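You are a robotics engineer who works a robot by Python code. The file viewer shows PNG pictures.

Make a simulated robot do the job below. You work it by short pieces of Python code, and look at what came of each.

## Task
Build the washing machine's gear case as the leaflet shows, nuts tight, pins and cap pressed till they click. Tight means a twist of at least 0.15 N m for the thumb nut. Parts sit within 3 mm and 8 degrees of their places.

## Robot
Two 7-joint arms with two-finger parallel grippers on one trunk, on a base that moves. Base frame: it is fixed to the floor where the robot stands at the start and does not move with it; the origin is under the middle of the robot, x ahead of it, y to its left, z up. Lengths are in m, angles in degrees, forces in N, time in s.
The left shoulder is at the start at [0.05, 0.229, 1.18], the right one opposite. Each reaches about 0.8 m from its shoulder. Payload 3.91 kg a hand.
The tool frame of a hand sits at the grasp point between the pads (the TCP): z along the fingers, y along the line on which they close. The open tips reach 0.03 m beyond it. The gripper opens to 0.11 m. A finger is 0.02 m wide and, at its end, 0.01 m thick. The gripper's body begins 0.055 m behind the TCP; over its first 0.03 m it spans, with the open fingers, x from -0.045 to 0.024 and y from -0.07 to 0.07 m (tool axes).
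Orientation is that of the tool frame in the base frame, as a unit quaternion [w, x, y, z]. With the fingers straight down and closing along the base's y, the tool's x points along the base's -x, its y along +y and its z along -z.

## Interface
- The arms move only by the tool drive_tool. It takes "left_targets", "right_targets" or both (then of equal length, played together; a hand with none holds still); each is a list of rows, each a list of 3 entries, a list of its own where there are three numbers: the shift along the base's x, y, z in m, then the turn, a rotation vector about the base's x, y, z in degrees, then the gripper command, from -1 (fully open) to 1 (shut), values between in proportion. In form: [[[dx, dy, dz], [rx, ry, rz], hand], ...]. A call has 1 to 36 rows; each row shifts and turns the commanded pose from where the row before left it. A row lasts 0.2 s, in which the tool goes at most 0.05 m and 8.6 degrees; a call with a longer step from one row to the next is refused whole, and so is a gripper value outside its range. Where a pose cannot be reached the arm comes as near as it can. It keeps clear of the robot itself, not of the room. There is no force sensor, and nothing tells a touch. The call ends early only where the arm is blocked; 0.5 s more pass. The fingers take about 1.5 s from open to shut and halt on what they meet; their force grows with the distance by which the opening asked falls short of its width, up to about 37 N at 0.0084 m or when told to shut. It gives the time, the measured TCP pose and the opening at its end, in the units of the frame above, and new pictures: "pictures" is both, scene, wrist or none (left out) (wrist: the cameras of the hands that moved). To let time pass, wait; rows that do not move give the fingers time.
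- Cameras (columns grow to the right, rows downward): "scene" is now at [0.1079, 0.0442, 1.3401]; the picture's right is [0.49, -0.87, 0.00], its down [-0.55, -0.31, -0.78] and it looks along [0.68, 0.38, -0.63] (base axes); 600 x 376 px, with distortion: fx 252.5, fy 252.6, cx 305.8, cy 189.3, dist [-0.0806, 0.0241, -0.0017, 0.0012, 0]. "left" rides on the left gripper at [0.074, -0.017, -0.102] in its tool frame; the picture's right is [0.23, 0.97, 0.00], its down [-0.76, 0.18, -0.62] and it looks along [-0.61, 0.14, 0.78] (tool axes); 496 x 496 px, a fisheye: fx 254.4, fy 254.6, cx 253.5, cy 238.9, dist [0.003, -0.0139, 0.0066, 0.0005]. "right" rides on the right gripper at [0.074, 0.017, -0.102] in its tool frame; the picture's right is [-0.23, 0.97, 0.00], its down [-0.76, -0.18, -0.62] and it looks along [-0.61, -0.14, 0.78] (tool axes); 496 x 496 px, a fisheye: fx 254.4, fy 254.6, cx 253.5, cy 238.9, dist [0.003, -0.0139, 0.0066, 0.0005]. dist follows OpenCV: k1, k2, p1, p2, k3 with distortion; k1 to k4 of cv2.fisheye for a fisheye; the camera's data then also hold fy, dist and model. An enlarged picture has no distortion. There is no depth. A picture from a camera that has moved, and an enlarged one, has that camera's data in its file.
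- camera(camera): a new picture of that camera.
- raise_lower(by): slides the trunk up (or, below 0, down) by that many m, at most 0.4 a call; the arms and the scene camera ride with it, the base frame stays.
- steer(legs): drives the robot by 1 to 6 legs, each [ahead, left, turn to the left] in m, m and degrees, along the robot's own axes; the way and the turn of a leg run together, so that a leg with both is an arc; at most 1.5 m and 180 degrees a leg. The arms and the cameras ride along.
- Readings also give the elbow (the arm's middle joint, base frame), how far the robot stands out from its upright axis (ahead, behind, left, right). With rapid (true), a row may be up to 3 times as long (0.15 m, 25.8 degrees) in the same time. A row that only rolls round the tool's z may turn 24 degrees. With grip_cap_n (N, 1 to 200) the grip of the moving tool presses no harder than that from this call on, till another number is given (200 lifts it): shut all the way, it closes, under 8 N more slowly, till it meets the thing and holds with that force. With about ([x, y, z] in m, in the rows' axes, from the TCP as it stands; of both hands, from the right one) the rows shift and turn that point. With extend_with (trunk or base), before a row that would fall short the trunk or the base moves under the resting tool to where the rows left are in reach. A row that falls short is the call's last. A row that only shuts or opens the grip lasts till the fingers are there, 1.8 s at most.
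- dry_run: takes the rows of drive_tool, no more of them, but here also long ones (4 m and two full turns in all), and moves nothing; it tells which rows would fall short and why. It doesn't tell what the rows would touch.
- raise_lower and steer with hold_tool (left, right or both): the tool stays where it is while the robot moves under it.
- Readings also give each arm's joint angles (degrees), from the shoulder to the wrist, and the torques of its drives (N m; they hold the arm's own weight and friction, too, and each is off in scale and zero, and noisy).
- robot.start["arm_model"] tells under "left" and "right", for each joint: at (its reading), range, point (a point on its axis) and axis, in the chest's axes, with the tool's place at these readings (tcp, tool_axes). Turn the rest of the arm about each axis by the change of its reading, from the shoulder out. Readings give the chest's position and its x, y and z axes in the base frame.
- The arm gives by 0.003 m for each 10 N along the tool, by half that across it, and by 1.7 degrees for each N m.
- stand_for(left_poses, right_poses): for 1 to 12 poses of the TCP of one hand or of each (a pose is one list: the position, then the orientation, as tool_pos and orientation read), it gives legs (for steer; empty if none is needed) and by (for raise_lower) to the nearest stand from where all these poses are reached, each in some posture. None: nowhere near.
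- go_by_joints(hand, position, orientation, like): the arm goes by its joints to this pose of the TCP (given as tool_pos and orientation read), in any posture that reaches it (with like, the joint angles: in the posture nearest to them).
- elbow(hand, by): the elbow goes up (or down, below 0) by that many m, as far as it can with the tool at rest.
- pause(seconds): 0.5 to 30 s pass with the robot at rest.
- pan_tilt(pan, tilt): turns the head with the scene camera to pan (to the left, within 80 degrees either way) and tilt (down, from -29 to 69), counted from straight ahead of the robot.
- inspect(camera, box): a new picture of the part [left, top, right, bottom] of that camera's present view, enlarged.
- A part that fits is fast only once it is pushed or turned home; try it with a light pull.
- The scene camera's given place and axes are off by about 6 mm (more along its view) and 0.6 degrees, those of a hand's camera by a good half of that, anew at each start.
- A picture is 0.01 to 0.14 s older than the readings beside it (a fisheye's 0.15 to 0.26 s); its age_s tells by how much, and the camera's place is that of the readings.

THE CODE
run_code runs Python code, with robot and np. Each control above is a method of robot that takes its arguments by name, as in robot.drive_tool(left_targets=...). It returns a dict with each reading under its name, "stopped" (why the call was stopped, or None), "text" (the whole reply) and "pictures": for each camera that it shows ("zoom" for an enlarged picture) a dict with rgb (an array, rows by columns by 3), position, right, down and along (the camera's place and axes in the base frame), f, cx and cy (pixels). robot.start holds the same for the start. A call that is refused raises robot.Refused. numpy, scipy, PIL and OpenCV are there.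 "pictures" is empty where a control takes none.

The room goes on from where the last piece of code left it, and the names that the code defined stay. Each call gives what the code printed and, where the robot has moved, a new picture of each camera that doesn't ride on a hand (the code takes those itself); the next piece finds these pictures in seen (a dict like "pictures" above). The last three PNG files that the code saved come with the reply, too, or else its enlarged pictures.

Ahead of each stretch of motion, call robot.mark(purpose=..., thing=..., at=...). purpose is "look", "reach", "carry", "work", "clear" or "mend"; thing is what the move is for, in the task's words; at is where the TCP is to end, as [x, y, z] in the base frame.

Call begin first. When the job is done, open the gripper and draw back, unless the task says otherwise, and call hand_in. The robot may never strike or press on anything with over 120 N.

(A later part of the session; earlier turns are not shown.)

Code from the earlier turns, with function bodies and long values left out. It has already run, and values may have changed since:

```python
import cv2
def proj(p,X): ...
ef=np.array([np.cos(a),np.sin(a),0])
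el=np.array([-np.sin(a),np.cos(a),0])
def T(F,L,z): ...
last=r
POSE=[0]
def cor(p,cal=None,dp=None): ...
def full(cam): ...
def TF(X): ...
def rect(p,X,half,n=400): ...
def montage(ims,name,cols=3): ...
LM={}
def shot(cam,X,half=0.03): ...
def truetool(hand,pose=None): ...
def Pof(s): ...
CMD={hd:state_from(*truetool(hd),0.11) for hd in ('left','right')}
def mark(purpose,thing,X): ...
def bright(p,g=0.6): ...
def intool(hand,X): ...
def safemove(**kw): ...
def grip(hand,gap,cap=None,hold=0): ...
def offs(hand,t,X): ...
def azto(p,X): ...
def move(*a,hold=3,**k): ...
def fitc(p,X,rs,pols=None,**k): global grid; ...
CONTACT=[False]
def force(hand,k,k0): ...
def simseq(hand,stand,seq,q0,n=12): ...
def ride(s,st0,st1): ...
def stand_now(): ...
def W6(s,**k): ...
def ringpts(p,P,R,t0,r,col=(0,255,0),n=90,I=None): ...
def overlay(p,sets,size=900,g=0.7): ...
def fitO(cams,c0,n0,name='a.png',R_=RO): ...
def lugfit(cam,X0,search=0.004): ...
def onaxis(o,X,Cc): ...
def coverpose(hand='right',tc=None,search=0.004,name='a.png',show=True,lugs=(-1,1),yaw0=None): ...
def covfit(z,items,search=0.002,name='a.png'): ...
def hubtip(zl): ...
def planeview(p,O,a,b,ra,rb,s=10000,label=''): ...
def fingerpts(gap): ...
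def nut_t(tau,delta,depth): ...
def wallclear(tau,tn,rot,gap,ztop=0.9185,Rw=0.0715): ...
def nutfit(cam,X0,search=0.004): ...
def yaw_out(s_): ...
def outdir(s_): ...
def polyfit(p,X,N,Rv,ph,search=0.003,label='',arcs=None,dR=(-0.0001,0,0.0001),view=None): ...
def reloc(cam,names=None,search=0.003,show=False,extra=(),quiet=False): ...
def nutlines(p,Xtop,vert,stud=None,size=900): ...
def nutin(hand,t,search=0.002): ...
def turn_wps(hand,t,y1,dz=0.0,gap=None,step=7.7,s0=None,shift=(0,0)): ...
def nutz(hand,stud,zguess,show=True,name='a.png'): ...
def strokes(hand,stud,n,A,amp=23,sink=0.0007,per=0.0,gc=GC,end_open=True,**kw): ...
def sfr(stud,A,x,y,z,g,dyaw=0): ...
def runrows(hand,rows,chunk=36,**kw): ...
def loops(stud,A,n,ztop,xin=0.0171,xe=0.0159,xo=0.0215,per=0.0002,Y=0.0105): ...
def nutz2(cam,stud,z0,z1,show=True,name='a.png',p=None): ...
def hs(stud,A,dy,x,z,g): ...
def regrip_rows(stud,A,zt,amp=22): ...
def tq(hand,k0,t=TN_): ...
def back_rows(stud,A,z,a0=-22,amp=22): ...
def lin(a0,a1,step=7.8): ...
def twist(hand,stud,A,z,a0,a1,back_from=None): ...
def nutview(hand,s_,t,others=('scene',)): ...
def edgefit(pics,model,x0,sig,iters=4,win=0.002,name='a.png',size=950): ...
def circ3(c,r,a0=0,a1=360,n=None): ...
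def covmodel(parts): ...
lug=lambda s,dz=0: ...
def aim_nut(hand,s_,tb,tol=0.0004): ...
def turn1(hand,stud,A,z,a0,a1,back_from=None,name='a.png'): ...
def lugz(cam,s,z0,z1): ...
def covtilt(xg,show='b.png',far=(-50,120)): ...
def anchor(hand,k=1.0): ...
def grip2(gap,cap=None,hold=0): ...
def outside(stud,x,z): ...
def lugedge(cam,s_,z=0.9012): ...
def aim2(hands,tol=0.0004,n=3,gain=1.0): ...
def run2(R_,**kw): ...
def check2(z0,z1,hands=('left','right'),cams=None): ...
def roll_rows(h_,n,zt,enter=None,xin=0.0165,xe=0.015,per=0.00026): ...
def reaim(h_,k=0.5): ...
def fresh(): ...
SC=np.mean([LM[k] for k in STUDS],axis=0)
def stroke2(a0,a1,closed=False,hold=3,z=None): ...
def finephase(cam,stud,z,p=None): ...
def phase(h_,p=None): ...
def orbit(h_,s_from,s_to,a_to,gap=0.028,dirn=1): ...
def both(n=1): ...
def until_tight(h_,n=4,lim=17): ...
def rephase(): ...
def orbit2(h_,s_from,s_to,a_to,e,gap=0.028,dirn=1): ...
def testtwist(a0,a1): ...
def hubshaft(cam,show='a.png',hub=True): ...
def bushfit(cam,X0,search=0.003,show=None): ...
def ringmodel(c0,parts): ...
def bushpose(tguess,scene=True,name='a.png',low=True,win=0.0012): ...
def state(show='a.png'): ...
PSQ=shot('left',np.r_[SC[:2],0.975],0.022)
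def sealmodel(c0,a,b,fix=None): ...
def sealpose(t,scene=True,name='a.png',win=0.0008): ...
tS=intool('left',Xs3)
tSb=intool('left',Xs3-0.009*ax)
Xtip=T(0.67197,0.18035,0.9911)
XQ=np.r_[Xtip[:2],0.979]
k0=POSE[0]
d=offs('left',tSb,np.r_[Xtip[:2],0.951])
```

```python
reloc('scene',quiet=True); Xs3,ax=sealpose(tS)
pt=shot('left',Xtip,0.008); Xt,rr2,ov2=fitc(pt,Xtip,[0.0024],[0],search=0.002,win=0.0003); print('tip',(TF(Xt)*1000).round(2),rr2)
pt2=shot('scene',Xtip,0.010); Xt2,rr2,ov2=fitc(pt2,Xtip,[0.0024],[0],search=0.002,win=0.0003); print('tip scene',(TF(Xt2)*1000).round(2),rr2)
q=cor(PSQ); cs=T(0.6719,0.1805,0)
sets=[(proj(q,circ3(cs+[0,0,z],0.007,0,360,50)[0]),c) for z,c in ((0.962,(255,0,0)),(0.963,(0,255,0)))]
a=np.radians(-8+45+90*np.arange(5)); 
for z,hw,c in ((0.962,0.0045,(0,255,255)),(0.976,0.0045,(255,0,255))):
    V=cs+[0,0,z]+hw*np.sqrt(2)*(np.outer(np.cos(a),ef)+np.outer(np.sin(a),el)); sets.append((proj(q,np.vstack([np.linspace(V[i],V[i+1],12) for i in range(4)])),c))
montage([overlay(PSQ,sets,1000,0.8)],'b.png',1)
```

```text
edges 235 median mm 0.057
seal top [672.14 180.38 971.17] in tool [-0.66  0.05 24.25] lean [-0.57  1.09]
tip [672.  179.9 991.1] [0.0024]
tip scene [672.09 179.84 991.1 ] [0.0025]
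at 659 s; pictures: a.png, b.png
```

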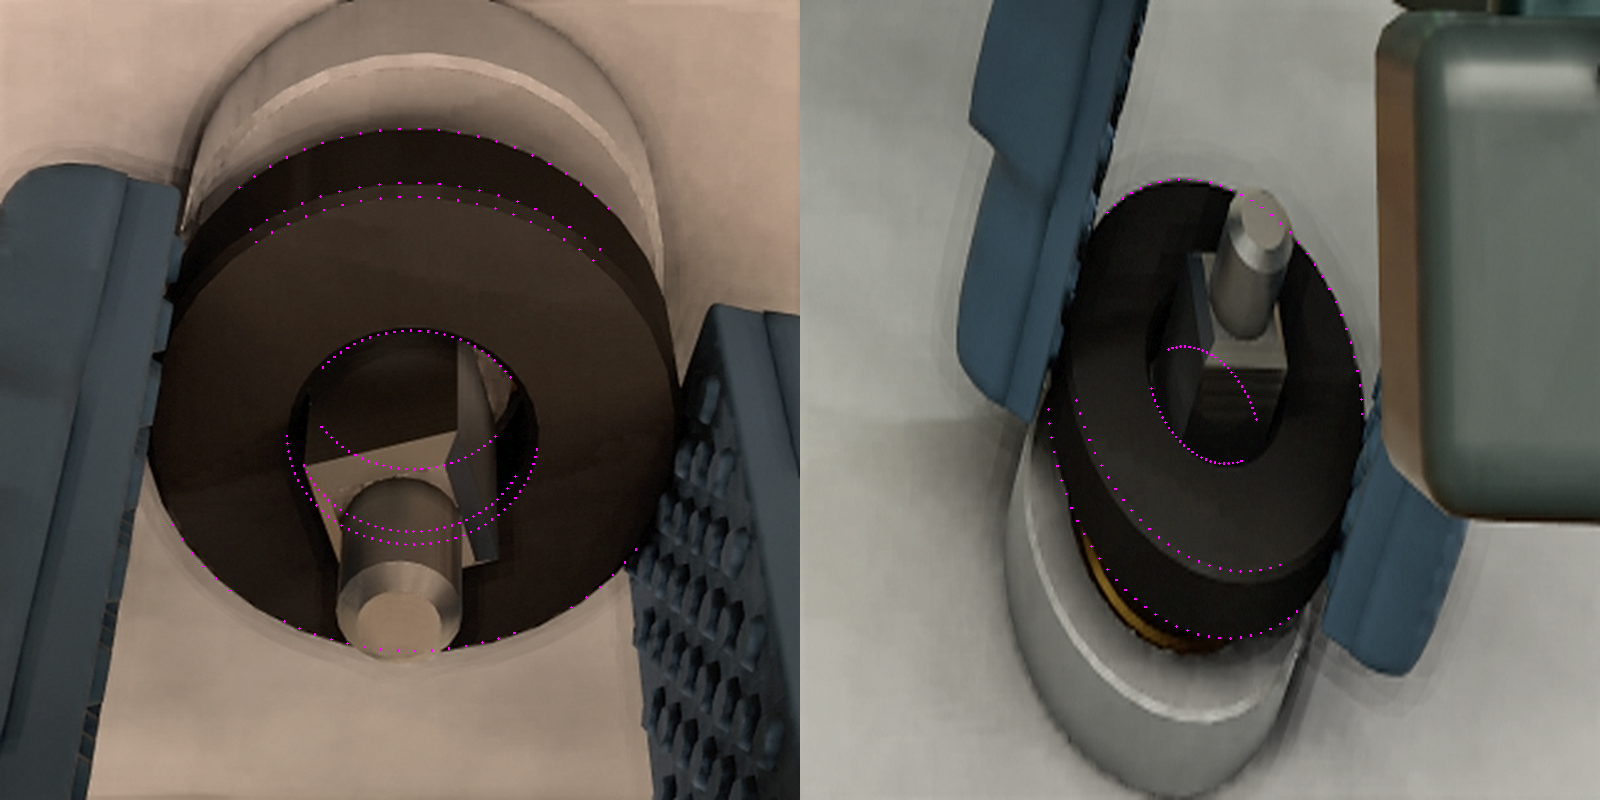

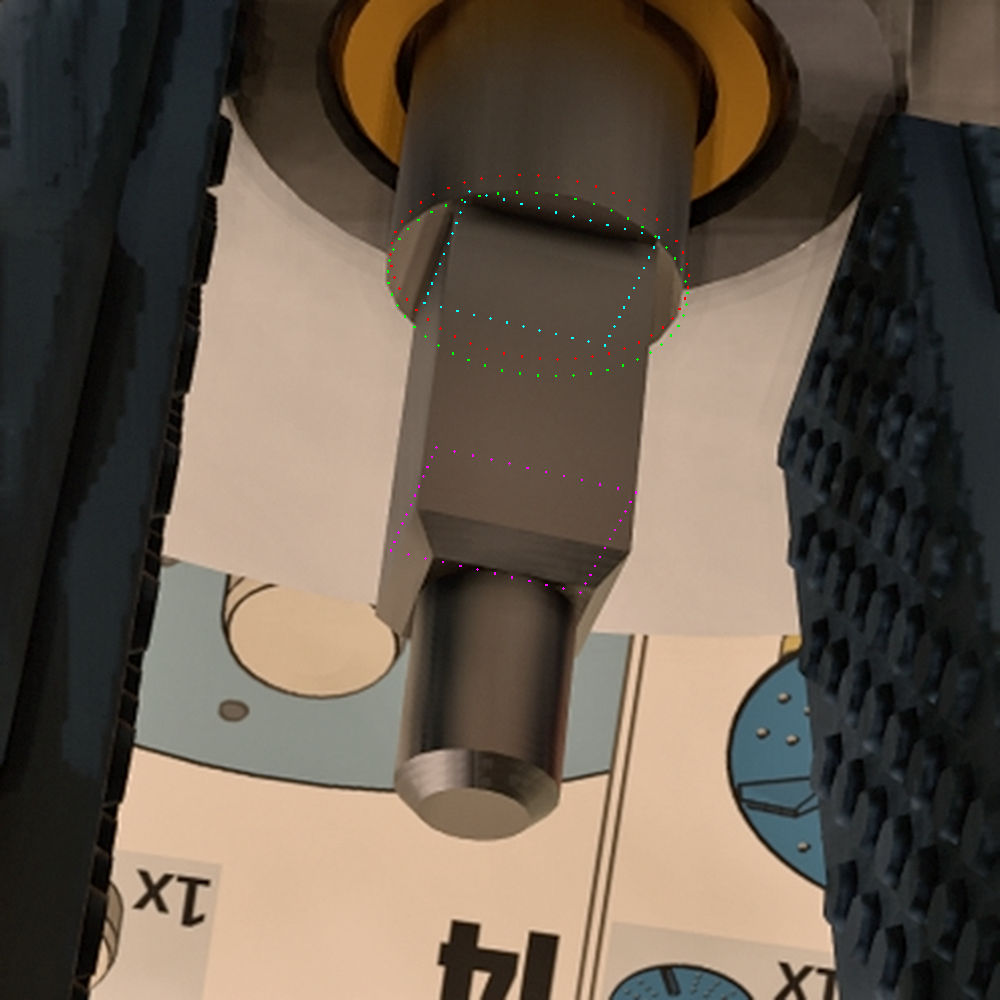

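```python
CONTACT[0]=True; move(left=[dict(dz=0.001,dF=-0.0004,dL=-0.0003,rows=1),dict(dF=-0.0004,dL=-0.0004,rows=1),dict(dz=-0.001,rows=1)],smooth=0,quiet=True); CONTACT[0]=False
reloc('left',quiet=True); d=offs('left',tSb,np.r_[Xtip[:2],0.951]); print(force('left',POSE[0],k0)[0].round(1)); Xs3,ax=sealpose(tS,scene=False)
pt=shot('left',Xtip,0.008); Xt,rr2,ov2=fitc(pt,Xtip,[0.0024],[0],search=0.002,win=0.0003); print('tip',(TF(Xt)*1000).round(2),rr2)
```

```text
target - part (F,L,z) mm [ -0.5    0.34 -10.61] | true-cmd [0.94 1.07 3.25] tilt [ 0.32 -0.4 ]
[-0.5 -3.3 -7.1]
edges 147 median mm 0.043
seal top [672.03 180.24 971.24] in tool [-0.62  0.03 24.16] lean [-0.67  0.78]
tip [671.97 179.86 991.1 ] [0.0024]
at 660 s; pictures: scene, a.png
```

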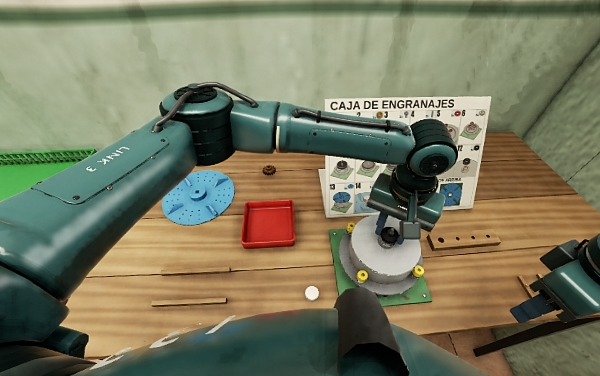

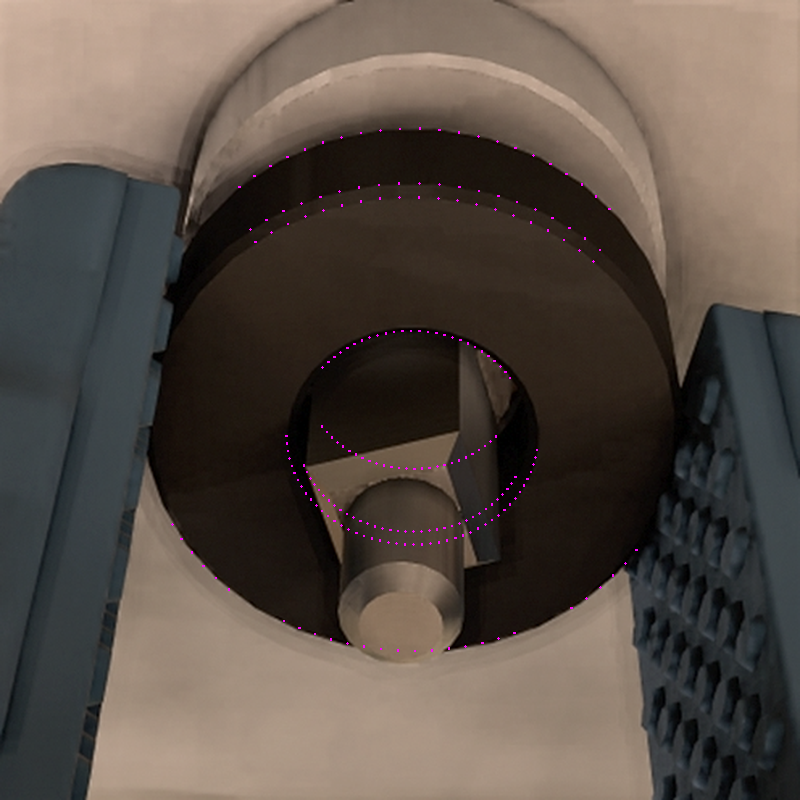

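```python
CONTACT[0]=True; y0=CMD['left'][3]
move(left=turn_wps('left',tSb,y0+7)+turn_wps('left',tSb,y0,s0=np.r_[CMD['left'][:3],y0,0,0,0])[:0]+[dict(F=CMD['left'][0],L=CMD['left'][1],yaw=y0,rows=1)],smooth=0,quiet=True); CONTACT[0]=False
reloc('left',quiet=True); d=offs('left',tSb,np.r_[Xtip[:2],0.951]); print(force('left',POSE[0],k0)[0].round(1)); Xs3,ax=sealpose(tS,scene=False)
pt=shot('left',Xtip,0.008); Xt,rr2,ov2=fitc(pt,Xtip,[0.0024],[0],search=0.002,win=0.0003); print('tip',(TF(Xt)*1000).round(2),rr2)
```

```text
target - part (F,L,z) mm [-0.07  0.27 -6.64] | true-cmd [ 0.76  0.85 -0.7 ] tilt [-0.31 -0.24]
[-1.6 -1.5  0.9]
edges 140 median mm 0.029
seal top [671.6  180.28 967.35] in tool [-0.53  0.03 24.09] lean [-1.1   0.63]
tip [671.61 180.32 991.1 ] [0.0024]
at 661 s; pictures: scene, a.png
```

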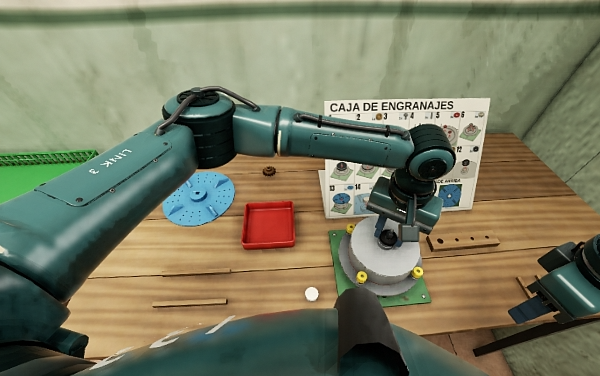

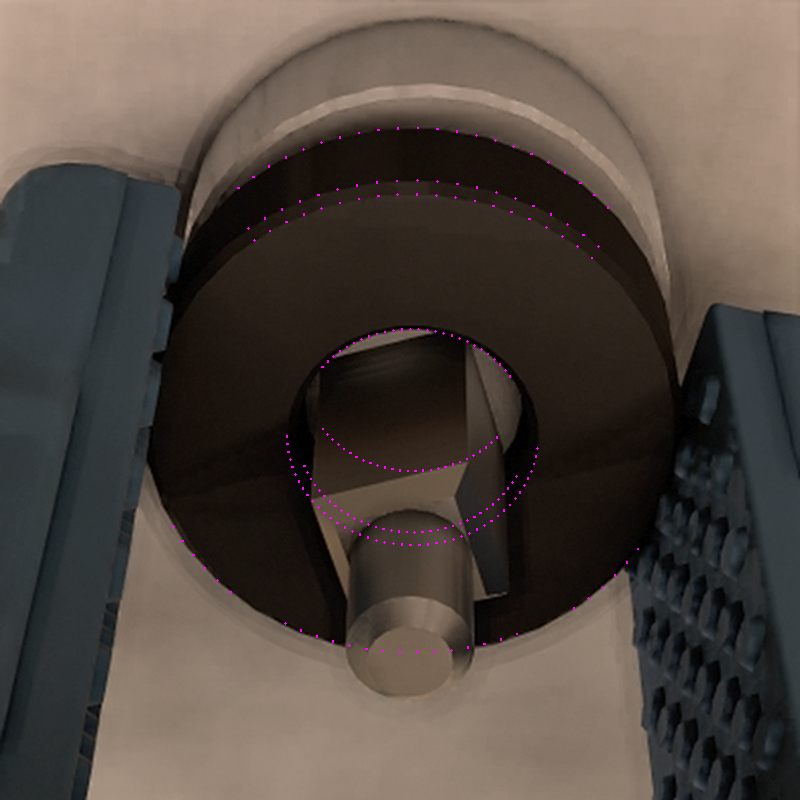

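```python
CONTACT[0]=True; move(left=[dict(dF=0.0008,dL=0.0007,dz=-0.003,rows=1),dict(dz=-0.0052,v=0.0026)],smooth=0.5,quiet=True,hold=1); CONTACT[0]=False
print(force('left',POSE[0],k0)[0].round(1))
mark('clear','seal',Pof(CMD['left'])+[0,0,0.05]); grip('left',0.056,200,hold=2)
reloc('left'); reloc('scene',quiet=True); Xs3,ax=sealpose(intool('left',T(0.672,0.1805,0.960)))
PSQ=shot('left',np.r_[SC[:2],0.977],0.018); PSQ2=shot('scene',np.r_[SC[:2],0.977],0.02)
pt=shot('left',Xtip,0.008); Xt,rr2,ov2=fitc(pt,Xtip,[0.0024],[0],search=0.002,win=0.0003); print('tip',(TF(Xt)*1000).round(2),rr2)
montage([rect(bright(PSQ,0.8),np.r_[Xt[:2],0.9795],0.012,700),overlay(PSQ,[],700,0.8)],'b.png',2)
```

```text
[-0.5 -2.8 -1.5]
left gap 0.0566 
left [('kFL', 0.02), ('kFR', 0.09), ('sFL', 0.07), ('sFR', 0.06)] dp [0.1 0.1 0.8] [-0.14  0.13 -0.16]
edges 218 median mm 0.070
seal top [671.96 179.84 959.68] in tool [-0.8   0.37 25.25] lean [-0.43  0.08]
tip [671.58 180.17 991.1 ] [0.0024]
at 663 s; pictures: scene, a.png, b.png
```

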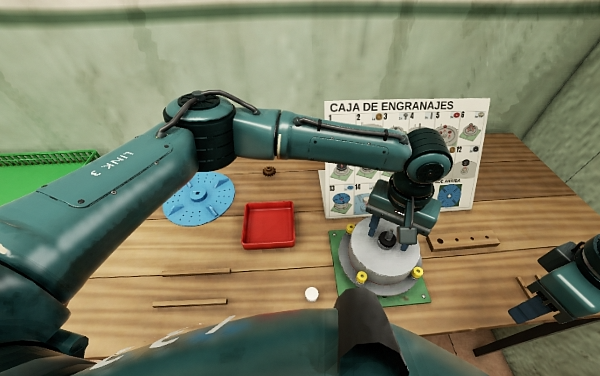

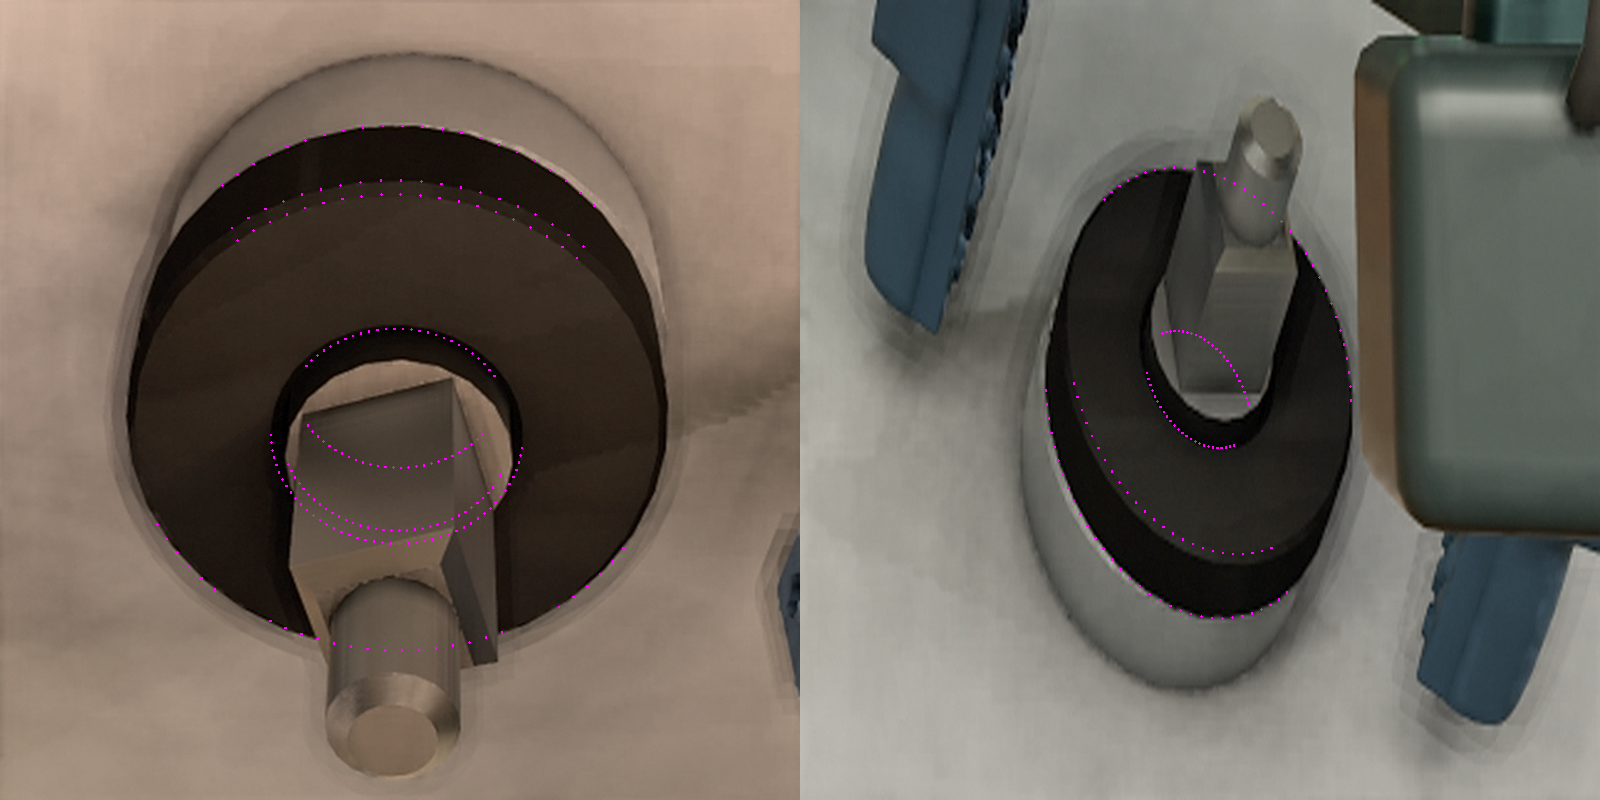

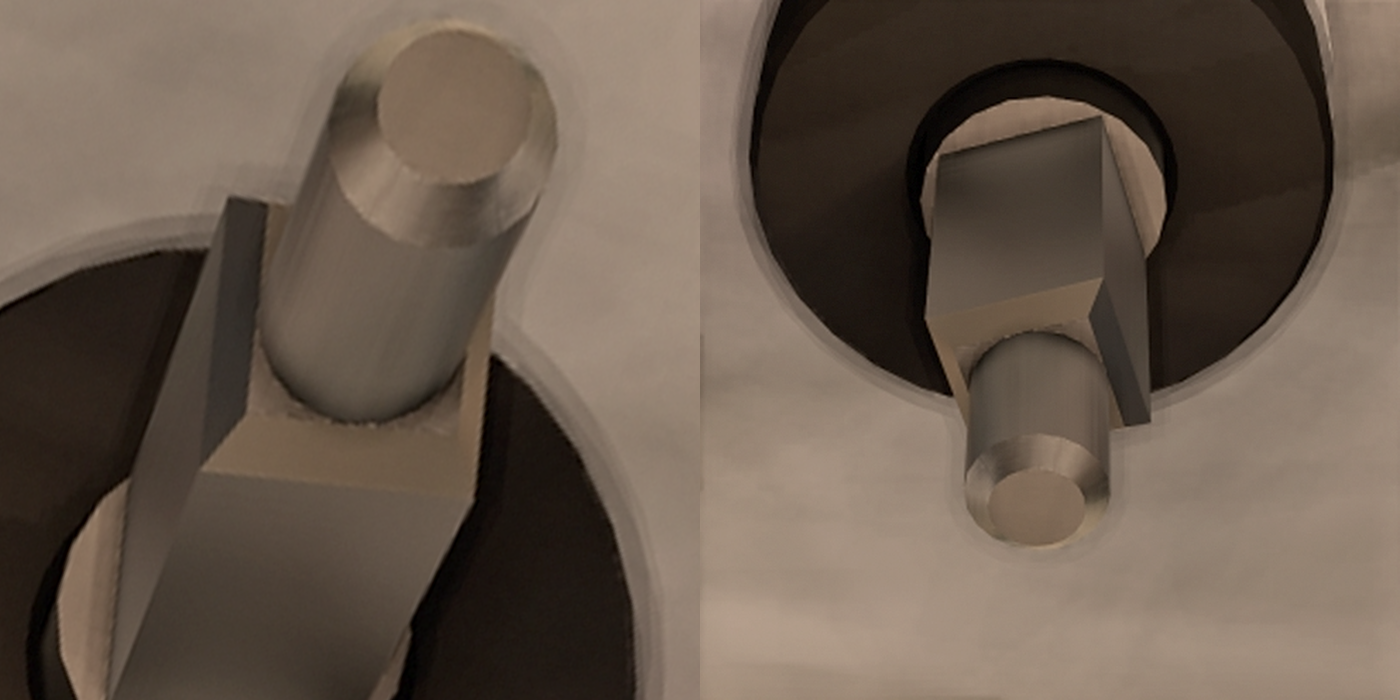

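```python
Xtip=T(0.67165,0.1802,0.9911); SQ=-5.9
p=shot('scene',LM['puls'],0.035); pw=shot('scene',LM['puls']-[0,0,0.01],0.11)
montage([rect(bright(p,0.9),T(0.9235,0.6377,0.858),0.03,800),overlay(pw,[],800,0.9)],'a.png',2)
```

```text
at 663 s; pictures: a.png
```

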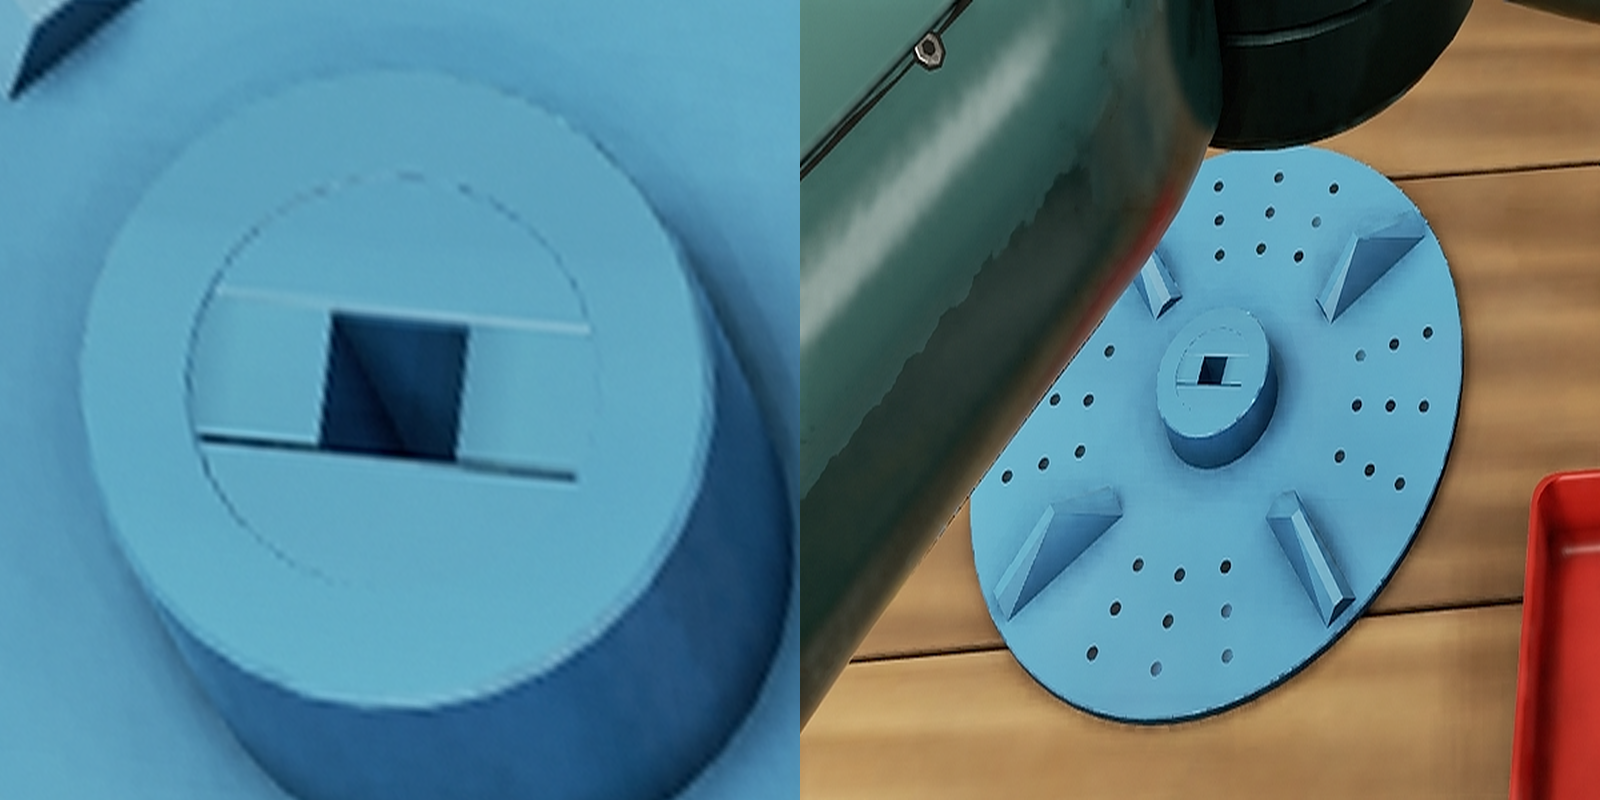

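```python
def sq3(c,hw,ph,sides=(0,1,2,3),n=7,frac=0.75):
    Ps=[];Ts=[]
    for k in sides:
        a=np.radians(ph+90*k); u=np.cos(a)*ef+np.sin(a)*el; w=-np.sin(a)*ef+np.cos(a)*el
        Ps+=[np.array(c)+hw*u+t*hw*frac*w for t in np.linspace(-1,1,n)]; Ts+=[w]*n
    return np.array(Ps),np.array(Ts)
c0=T(0.9244,0.6378,0.858); b=azto(p,c0)
def pm(x):
    c=c0+[x[0],x[1],0]; out=[]
    out.append((0,)+circ3(c+[0,0,-0.0005],x[2],b-70,b+70,36)); out.append((0,)+sq3(c,x[3],x[4]))
    out.append((1,)+circ3(c+[0,0,-0.018],x[5],b-70,b+70,50)); out.append((1,)+circ3(c+[0,0,-0.018+x[6]],x[5],b+85,b+170,30))
    return out
xp=edgefit([p,pw],pm,np.array([0,0,0.024,0.0051,-6.3,0.095,0.003]),np.array([.002,.002,.001,.0005,3,.005,.002]),win=0.003,size=800); print(TF(c0+[xp[0],xp[1],0]),xp)
montage([cv2.resize(full('right')['rgb'],(800,800))],'b.png',1)
```

```text
edges 72 median mm 0.049
[0.9244 0.6381 0.858 ] [-0.0001  0.0003  0.0236  0.0052 -5.3562  0.0943  0.0023]
at 663 s; pictures: a.png, b.png
```

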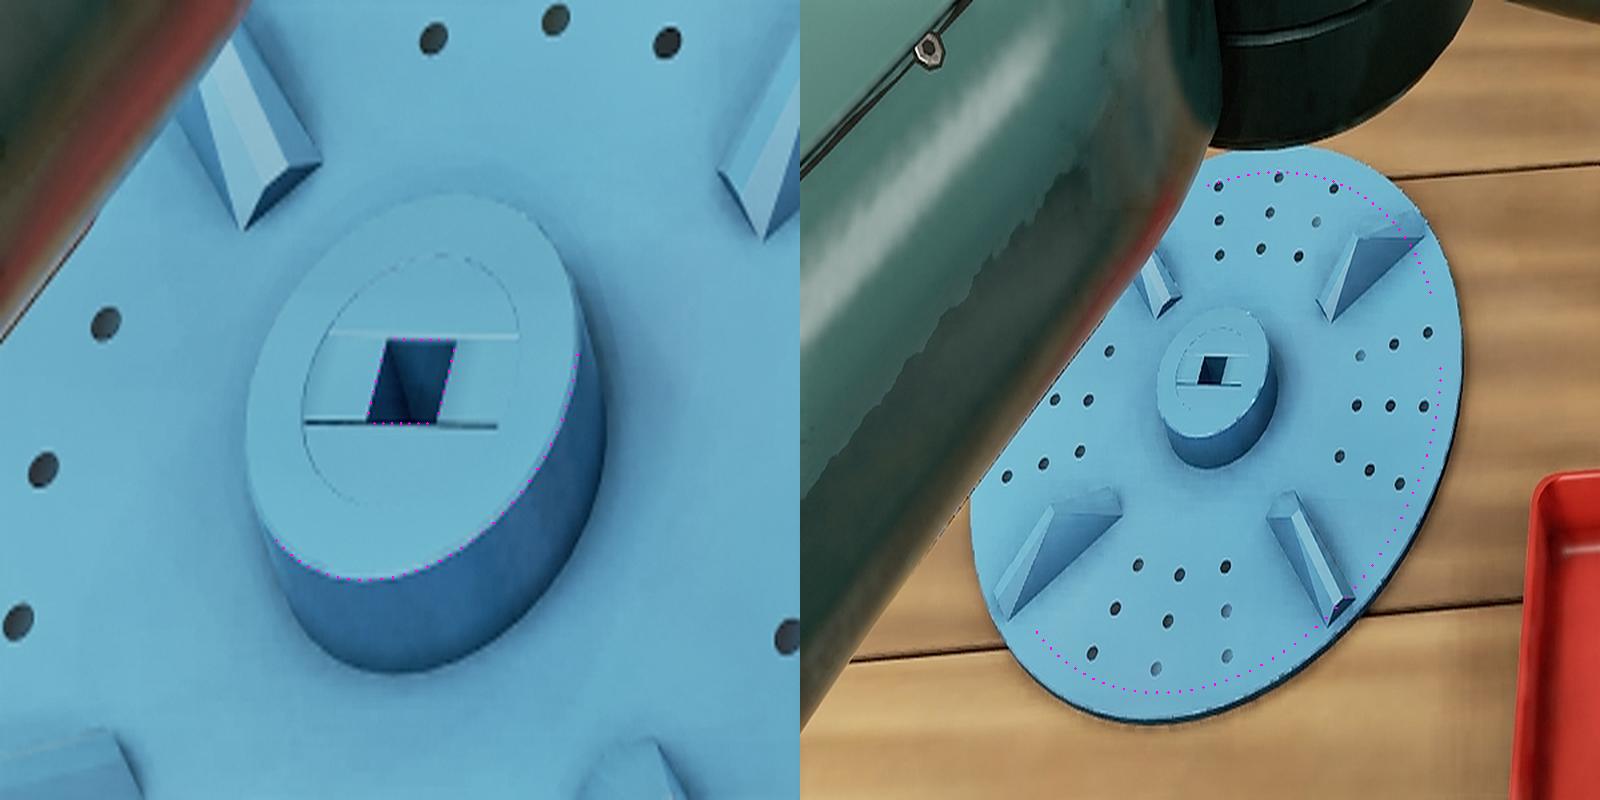

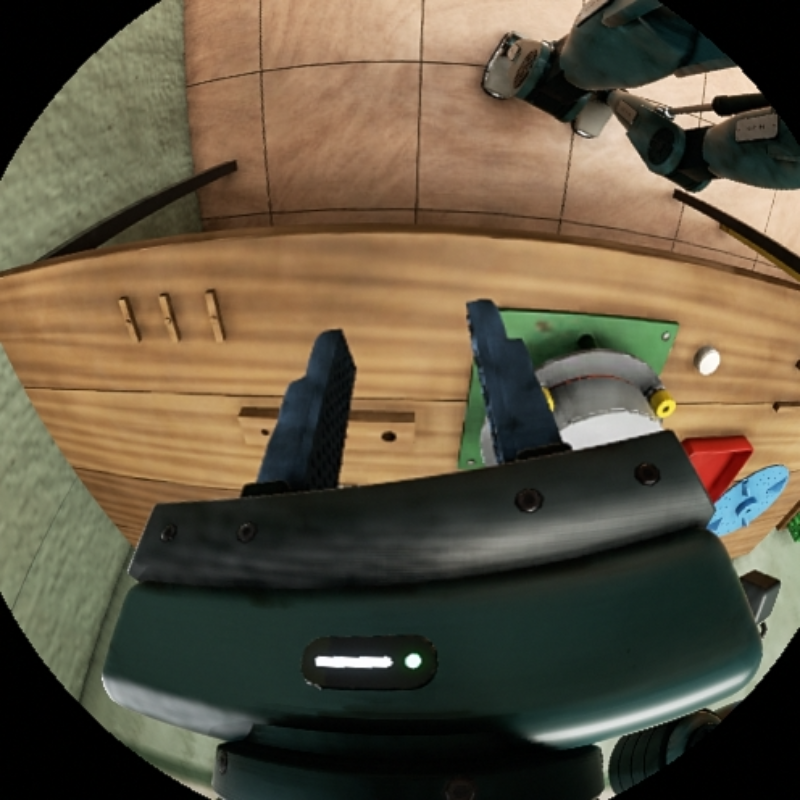

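```python
pw=shot('scene',LM['puls']-[0,0,0.01],0.12)
xp=edgefit([p,pw],pm,np.array([xp[0],xp[1],0.0236,0.0052,-6,0.105,0.003]),np.array([.002,.002,.001,.0005,3,.005,.002]),win=0.003,size=800); print(TF(c0+[xp[0],xp[1],0]),xp); XP=c0+[xp[0],xp[1],0]
cc=T(0.6141,0.3386,0.853); pc=shot('scene',cc-[0,0,0.006],0.026); bc=azto(pc,cc)
def cm(x):
    c=np.r_[cc[:2]+x[:2],x[3]]; R1,ch=x[2],x[4]
    return [(0,)+circ3(c,R1-ch,bc-70,bc+70,30),(0,)+circ3(c,R1-ch,bc+150,bc+210,12),(0,)+circ3(c-[0,0,ch],R1,bc-70,bc+70,30),(0,)+circ3(np.r_[c[:2],0.8405],R1,bc-70,bc+70,30)]
xc=edgefit([pc],cm,np.array([0,0,0.015,0.853,0.001]),np.array([.002,.002,.001,.002,.0005]),win=0.001,size=800,name='b.png'); XCAP=np.r_[cc[:2]+xc[:2],xc[3]]; print(TF(XCAP),xc)
stN=stand_now()
q=simseq('right',stN,[CMD['right'][:6],[0.56,0.2,1.03,20,0,0],[0.61,0.335,0.96,25,0,0],[0.614,0.3386,0.871,25,0,0],[0.61,0.335,1.0,25,0,0],[0.56,0.2,1.05,30,0,0],[0.52,0.0,1.04,40,0,0],[0.672,0.18,1.05,40,0,0],[0.672,0.18,1.01,40,0,0]],last['right_joint angles'])
```

```text
edges 100 median mm 0.065
[0.9244 0.6381 0.858 ] [-0.0001  0.0003  0.0236  0.0052 -5.1725  0.1022  0.0072]
edges 94 median mm 0.049
[0.6146 0.3385 0.8505] [0.0006 0.0001 0.0155 0.8505 0.0015]
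[ 0.56  0.2   1.03 20.    0.    0.  ] [ 73.  38. -82. 133.  79. -97.  56.] err 0.0000 elb [ 0.47 -0.09  1.18] {'upper': 0.299, 'fore': 0.232, 'wrist': 0.215, 'hand': 0.207, 'table': 0.245, 'wall': 0.547, 'rwall': 0.38}
[ 0.61   0.335  0.96  25.     0.     0.   ] [ 68.   9. -91. 109.  68. -93.  57.] err 0.0000 elb [0.55 0.04 1.14] {'upper': 0.244, 'fore': 0.193, 'wrist': 0.185, 'hand': 0.16, 'table': 0.175, 'wall': 0.494, 'rwall': 0.46}
[ 0.614  0.339  0.871 25.     0.     0.   ] [ 61.   8. -98. 100.  59. -84.  53.] err 0.0001 elb [0.54 0.05 1.1 ] {'upper': 0.246, 'fore': 0.187, 'wrist': 0.179, 'hand': 0.152, 'table': 0.086, 'wall': 0.49, 'rwall': 0.576}
[ 0.61   0.335  1.    25.     0.     0.   ] [ 71.   9. -86. 112.  73. -97.  59.] err 0.0000 elb [0.56 0.04 1.16] {'upper': 0.24, 'fore': 0.187, 'wrist': 0.179, 'hand': 0.153, 'table': 0.098, 'wall': 0.49, 'rwall': 0.575}
[ 0.56  0.2   1.05 30.    0.    0.  ] [  75.   37.  -79.  133.   83. -100.   47.] err 0.0000 elb [ 0.47 -0.08  1.19] {'upper': 0.239, 'fore': 0.199, 'wrist': 0.189, 'hand': 0.164, 'table': 0.22, 'wall': 0.498, 'rwall': 0.451}
[ 0.52  0.    1.04 40.    0.    0.  ] [ 71.  80. -76. 133.  85. -89.  -5.] err 0.0000 elb [ 0.26 -0.15  1.24] {'upper': 0.314, 'fore': 0.24, 'wrist': 0.222, 'hand': 0.208, 'table': 0.255, 'wall': 0.544, 'rwall': 0.38}
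[ 0.672  0.18   1.05  40.     0.     0.   ] [ 77.  31. -78. 109.  81. -98.  19.] err 0.0000 elb [ 0.5  -0.06  1.2 ] {'upper': 0.273, 'fore': 0.143, 'wrist': 0.119, 'hand': 0.113, 'table': 0.256, 'wall': 0.425, 'rwall': 0.38}
[ 0.672  0.18   1.01  40.     0.     0.   ] [ 74.  32. -81. 108.  77. -94.  18.] err 0.0000 elb [ 0.5  -0.06  1.18] {'upper': 0.273, 'fore': 0.135, 'wrist': 0.113, 'hand': 0.105, 'table': 0.225, 'wall': 0.425, 'rwall': 0.471}
at 663 s; pictures: a.png, b.png
```

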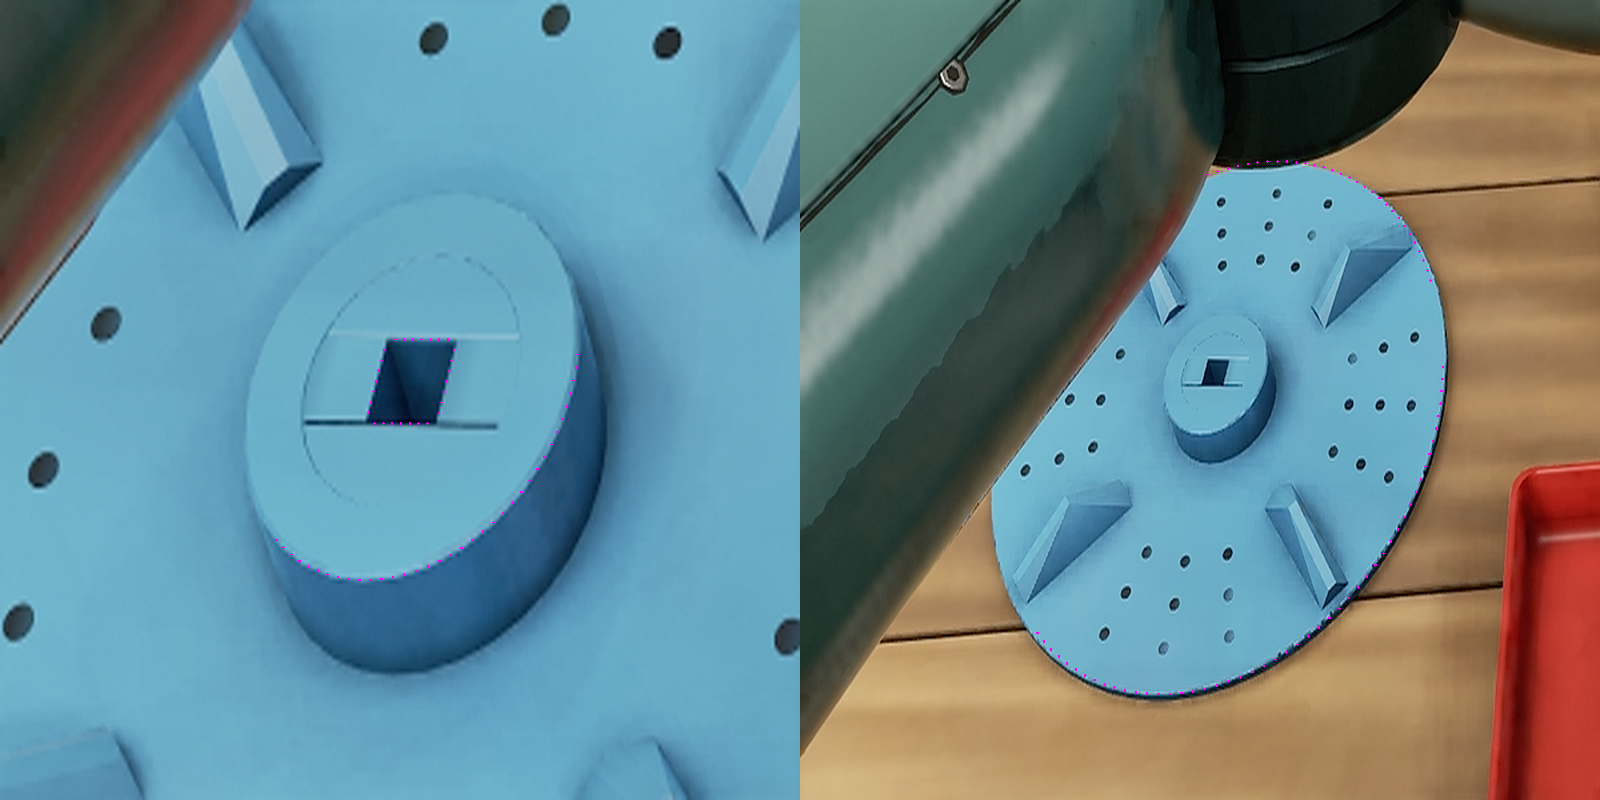

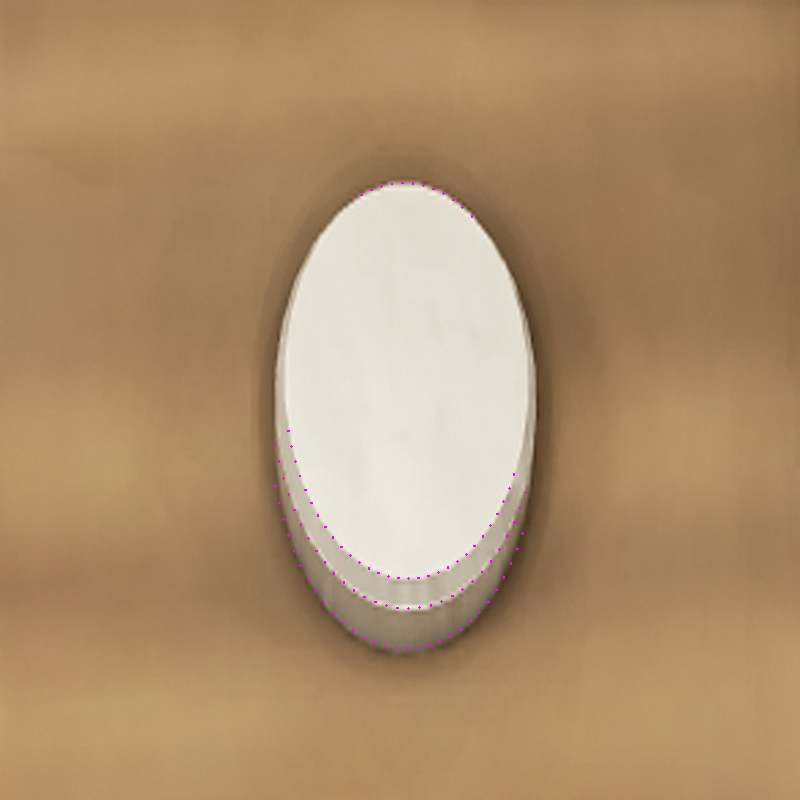

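```python
def pm2(x):
    c=np.r_[c0[:2]+x[:2],0]; R1,th,H=x[2:5]
    return [(1,)+circ3(c+[0,0,0.8403],R1,b-75,b+75,60),(1,)+circ3(c+[0,0,0.84+th-0.0003],R1,b-75,b+75,60),(1,)+circ3(c+[0,0,0.84+th-0.0003],R1,b+100,b+175,40),(1,)+circ3(c+[0,0,0.84+th-0.0003],R1,b-112,b-98,8),
            (0,)+circ3(c+[0,0,0.84+H-0.0006],x[5],b-70,b+70,36),(0,)+circ3(c+[0,0,0.84+th],x[5],b-70,b+70,36),(0,)+sq3(c+[0,0,0.84+H],0.0051,-6.0)]
xq=edgefit([p,pw],pm2,np.array([0.0005,0.0008,0.104,0.003,0.0175,0.024]),np.array([.003,.003,.003,.001,.003,.001]),win=0.0014,size=900); print(TF(np.r_[c0[:2]+xq[:2],0]),(xq*1000).round(2))
```

```text
edges 214 median mm 0.078
[0.9277 0.6399 0.    ] [  2.26   3.11 105.21   0.58  14.77  23.95]
at 663 s; pictures: a.png
```

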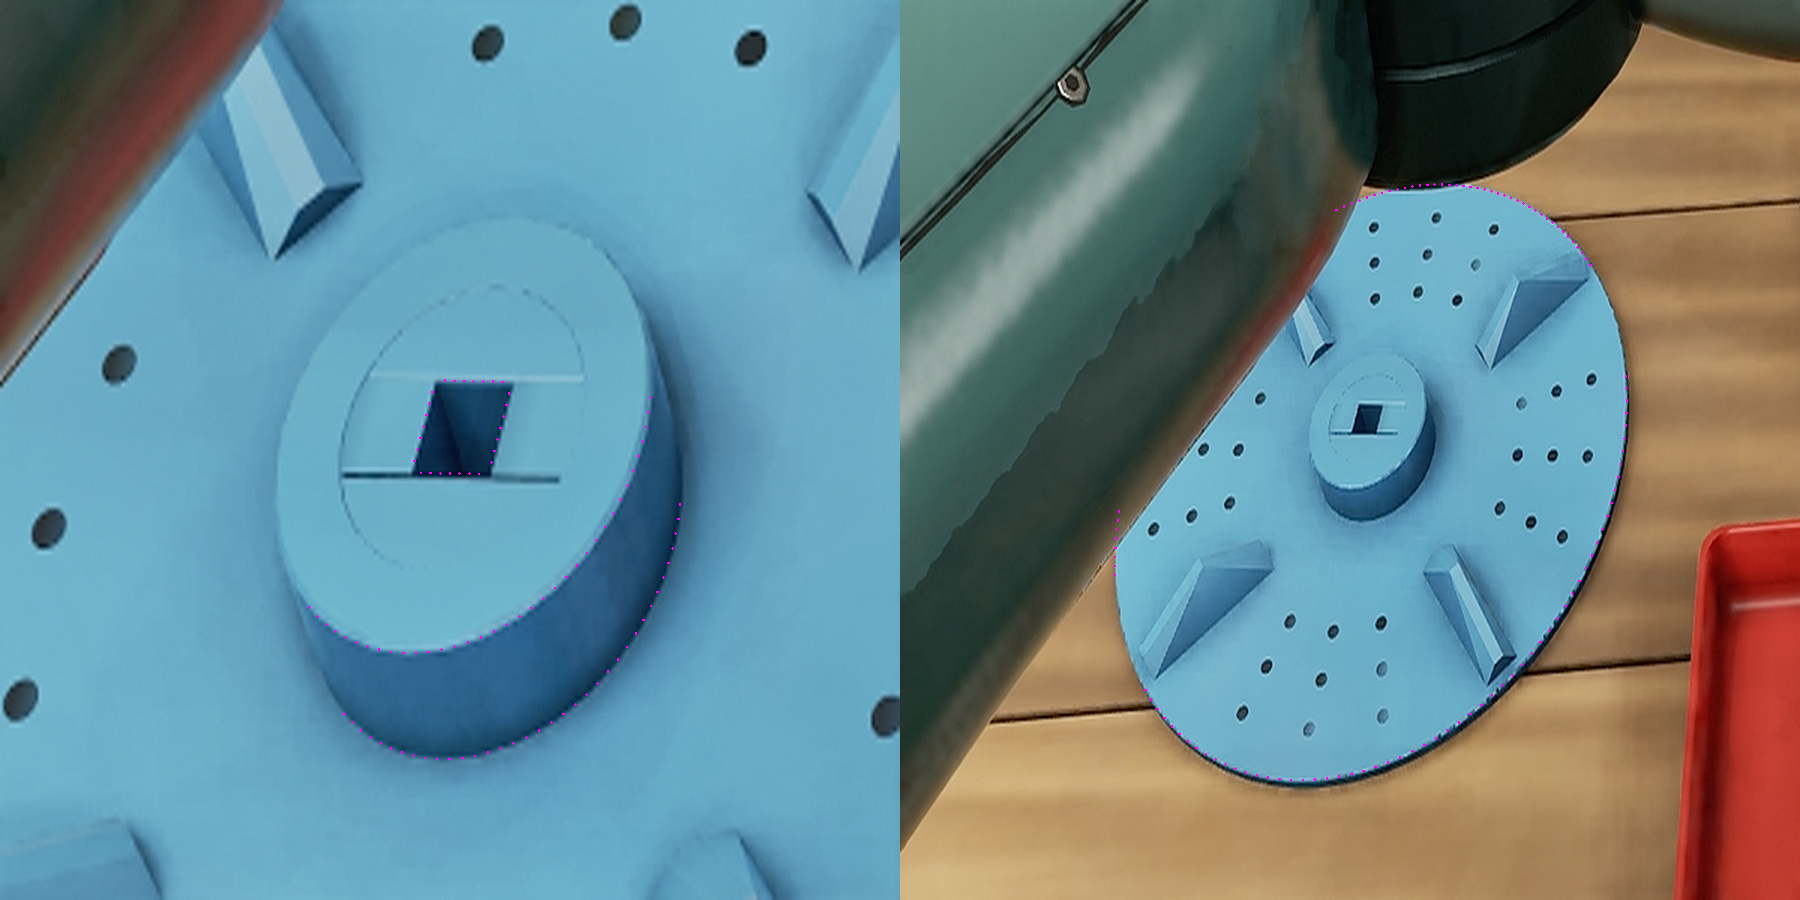

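```python
anchor('left',0.7); gp=TF(XP); gc=np.array([0.6142,0.3386,0.853])
mark('reach','pulsator',T(gp[0],gp[1],0.8755))
safemove(left=[dict(dz=0.05,v=0.025,gap=0.06),dict(F=0.72,L=0.28,z=1.04,yaw=-30),dict(F=gp[0]-0.015,L=gp[1]-0.03,z=0.94,yaw=-20),dict(F=gp[0],L=gp[1],z=0.91,v=0.02),dict(z=0.891,v=0.011)],
         right=[dict(rows=6),dict(F=0.56,L=0.2,z=1.035,yaw=20,tilt=0,roll=0),dict(F=0.60,L=0.32,z=0.98,yaw=25),dict(F=gc[0],L=gc[1],z=0.93,v=0.03,gap=0.043),dict(z=0.886,v=0.02)],smooth=1.5)
reloc('right'); reloc('scene')
pl=shot('left',XP,0.03); pr=shot('right',T(*gc)-[0,0,0.005],0.024)
montage([rect(bright(pl,0.9),XP,0.03,800),overlay(pr,[],800,1.0)],'a.png',2); print([(TF(truetool(h_)[0])*1000).round(2) for h_ in ('left','right')])
```

```text
left anchored by [-0.1  -0.26  0.99]
24 rows: every row is in reach
left cmd [  0.9244   0.6381   0.891  -20.       0.       0.       0.06  ] | meas-cmd mm [-1.   0.9 -1.5] deg [-0.4 -0.1 -0.6] gap 0.0603 q [72, 54, -94, 67, 88, -69, 10]
right cmd [ 0.6142  0.3386  0.886  25.      0.      0.      0.043 ] | meas-cmd mm [ 0.9 -0.3 -1.1] deg [-0.3  0.1 -0.4] gap 0.0431 q [63, 9, -97, 103, 61, -86, 55]
right [('kFL', 0.0)] dp [-0.2  0.3 -0.2] [0.   0.01 0.  ]
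scene [('kFR', 0.02), ('sFL', 0.02)] dp [-0.3  0.2  0.1] [-0.03  0.    0.03]
[array([924.3 , 638.36, 890.49]), array([614.18, 338.78, 885.32])]
at 668 s; pictures: scene, a.png
```

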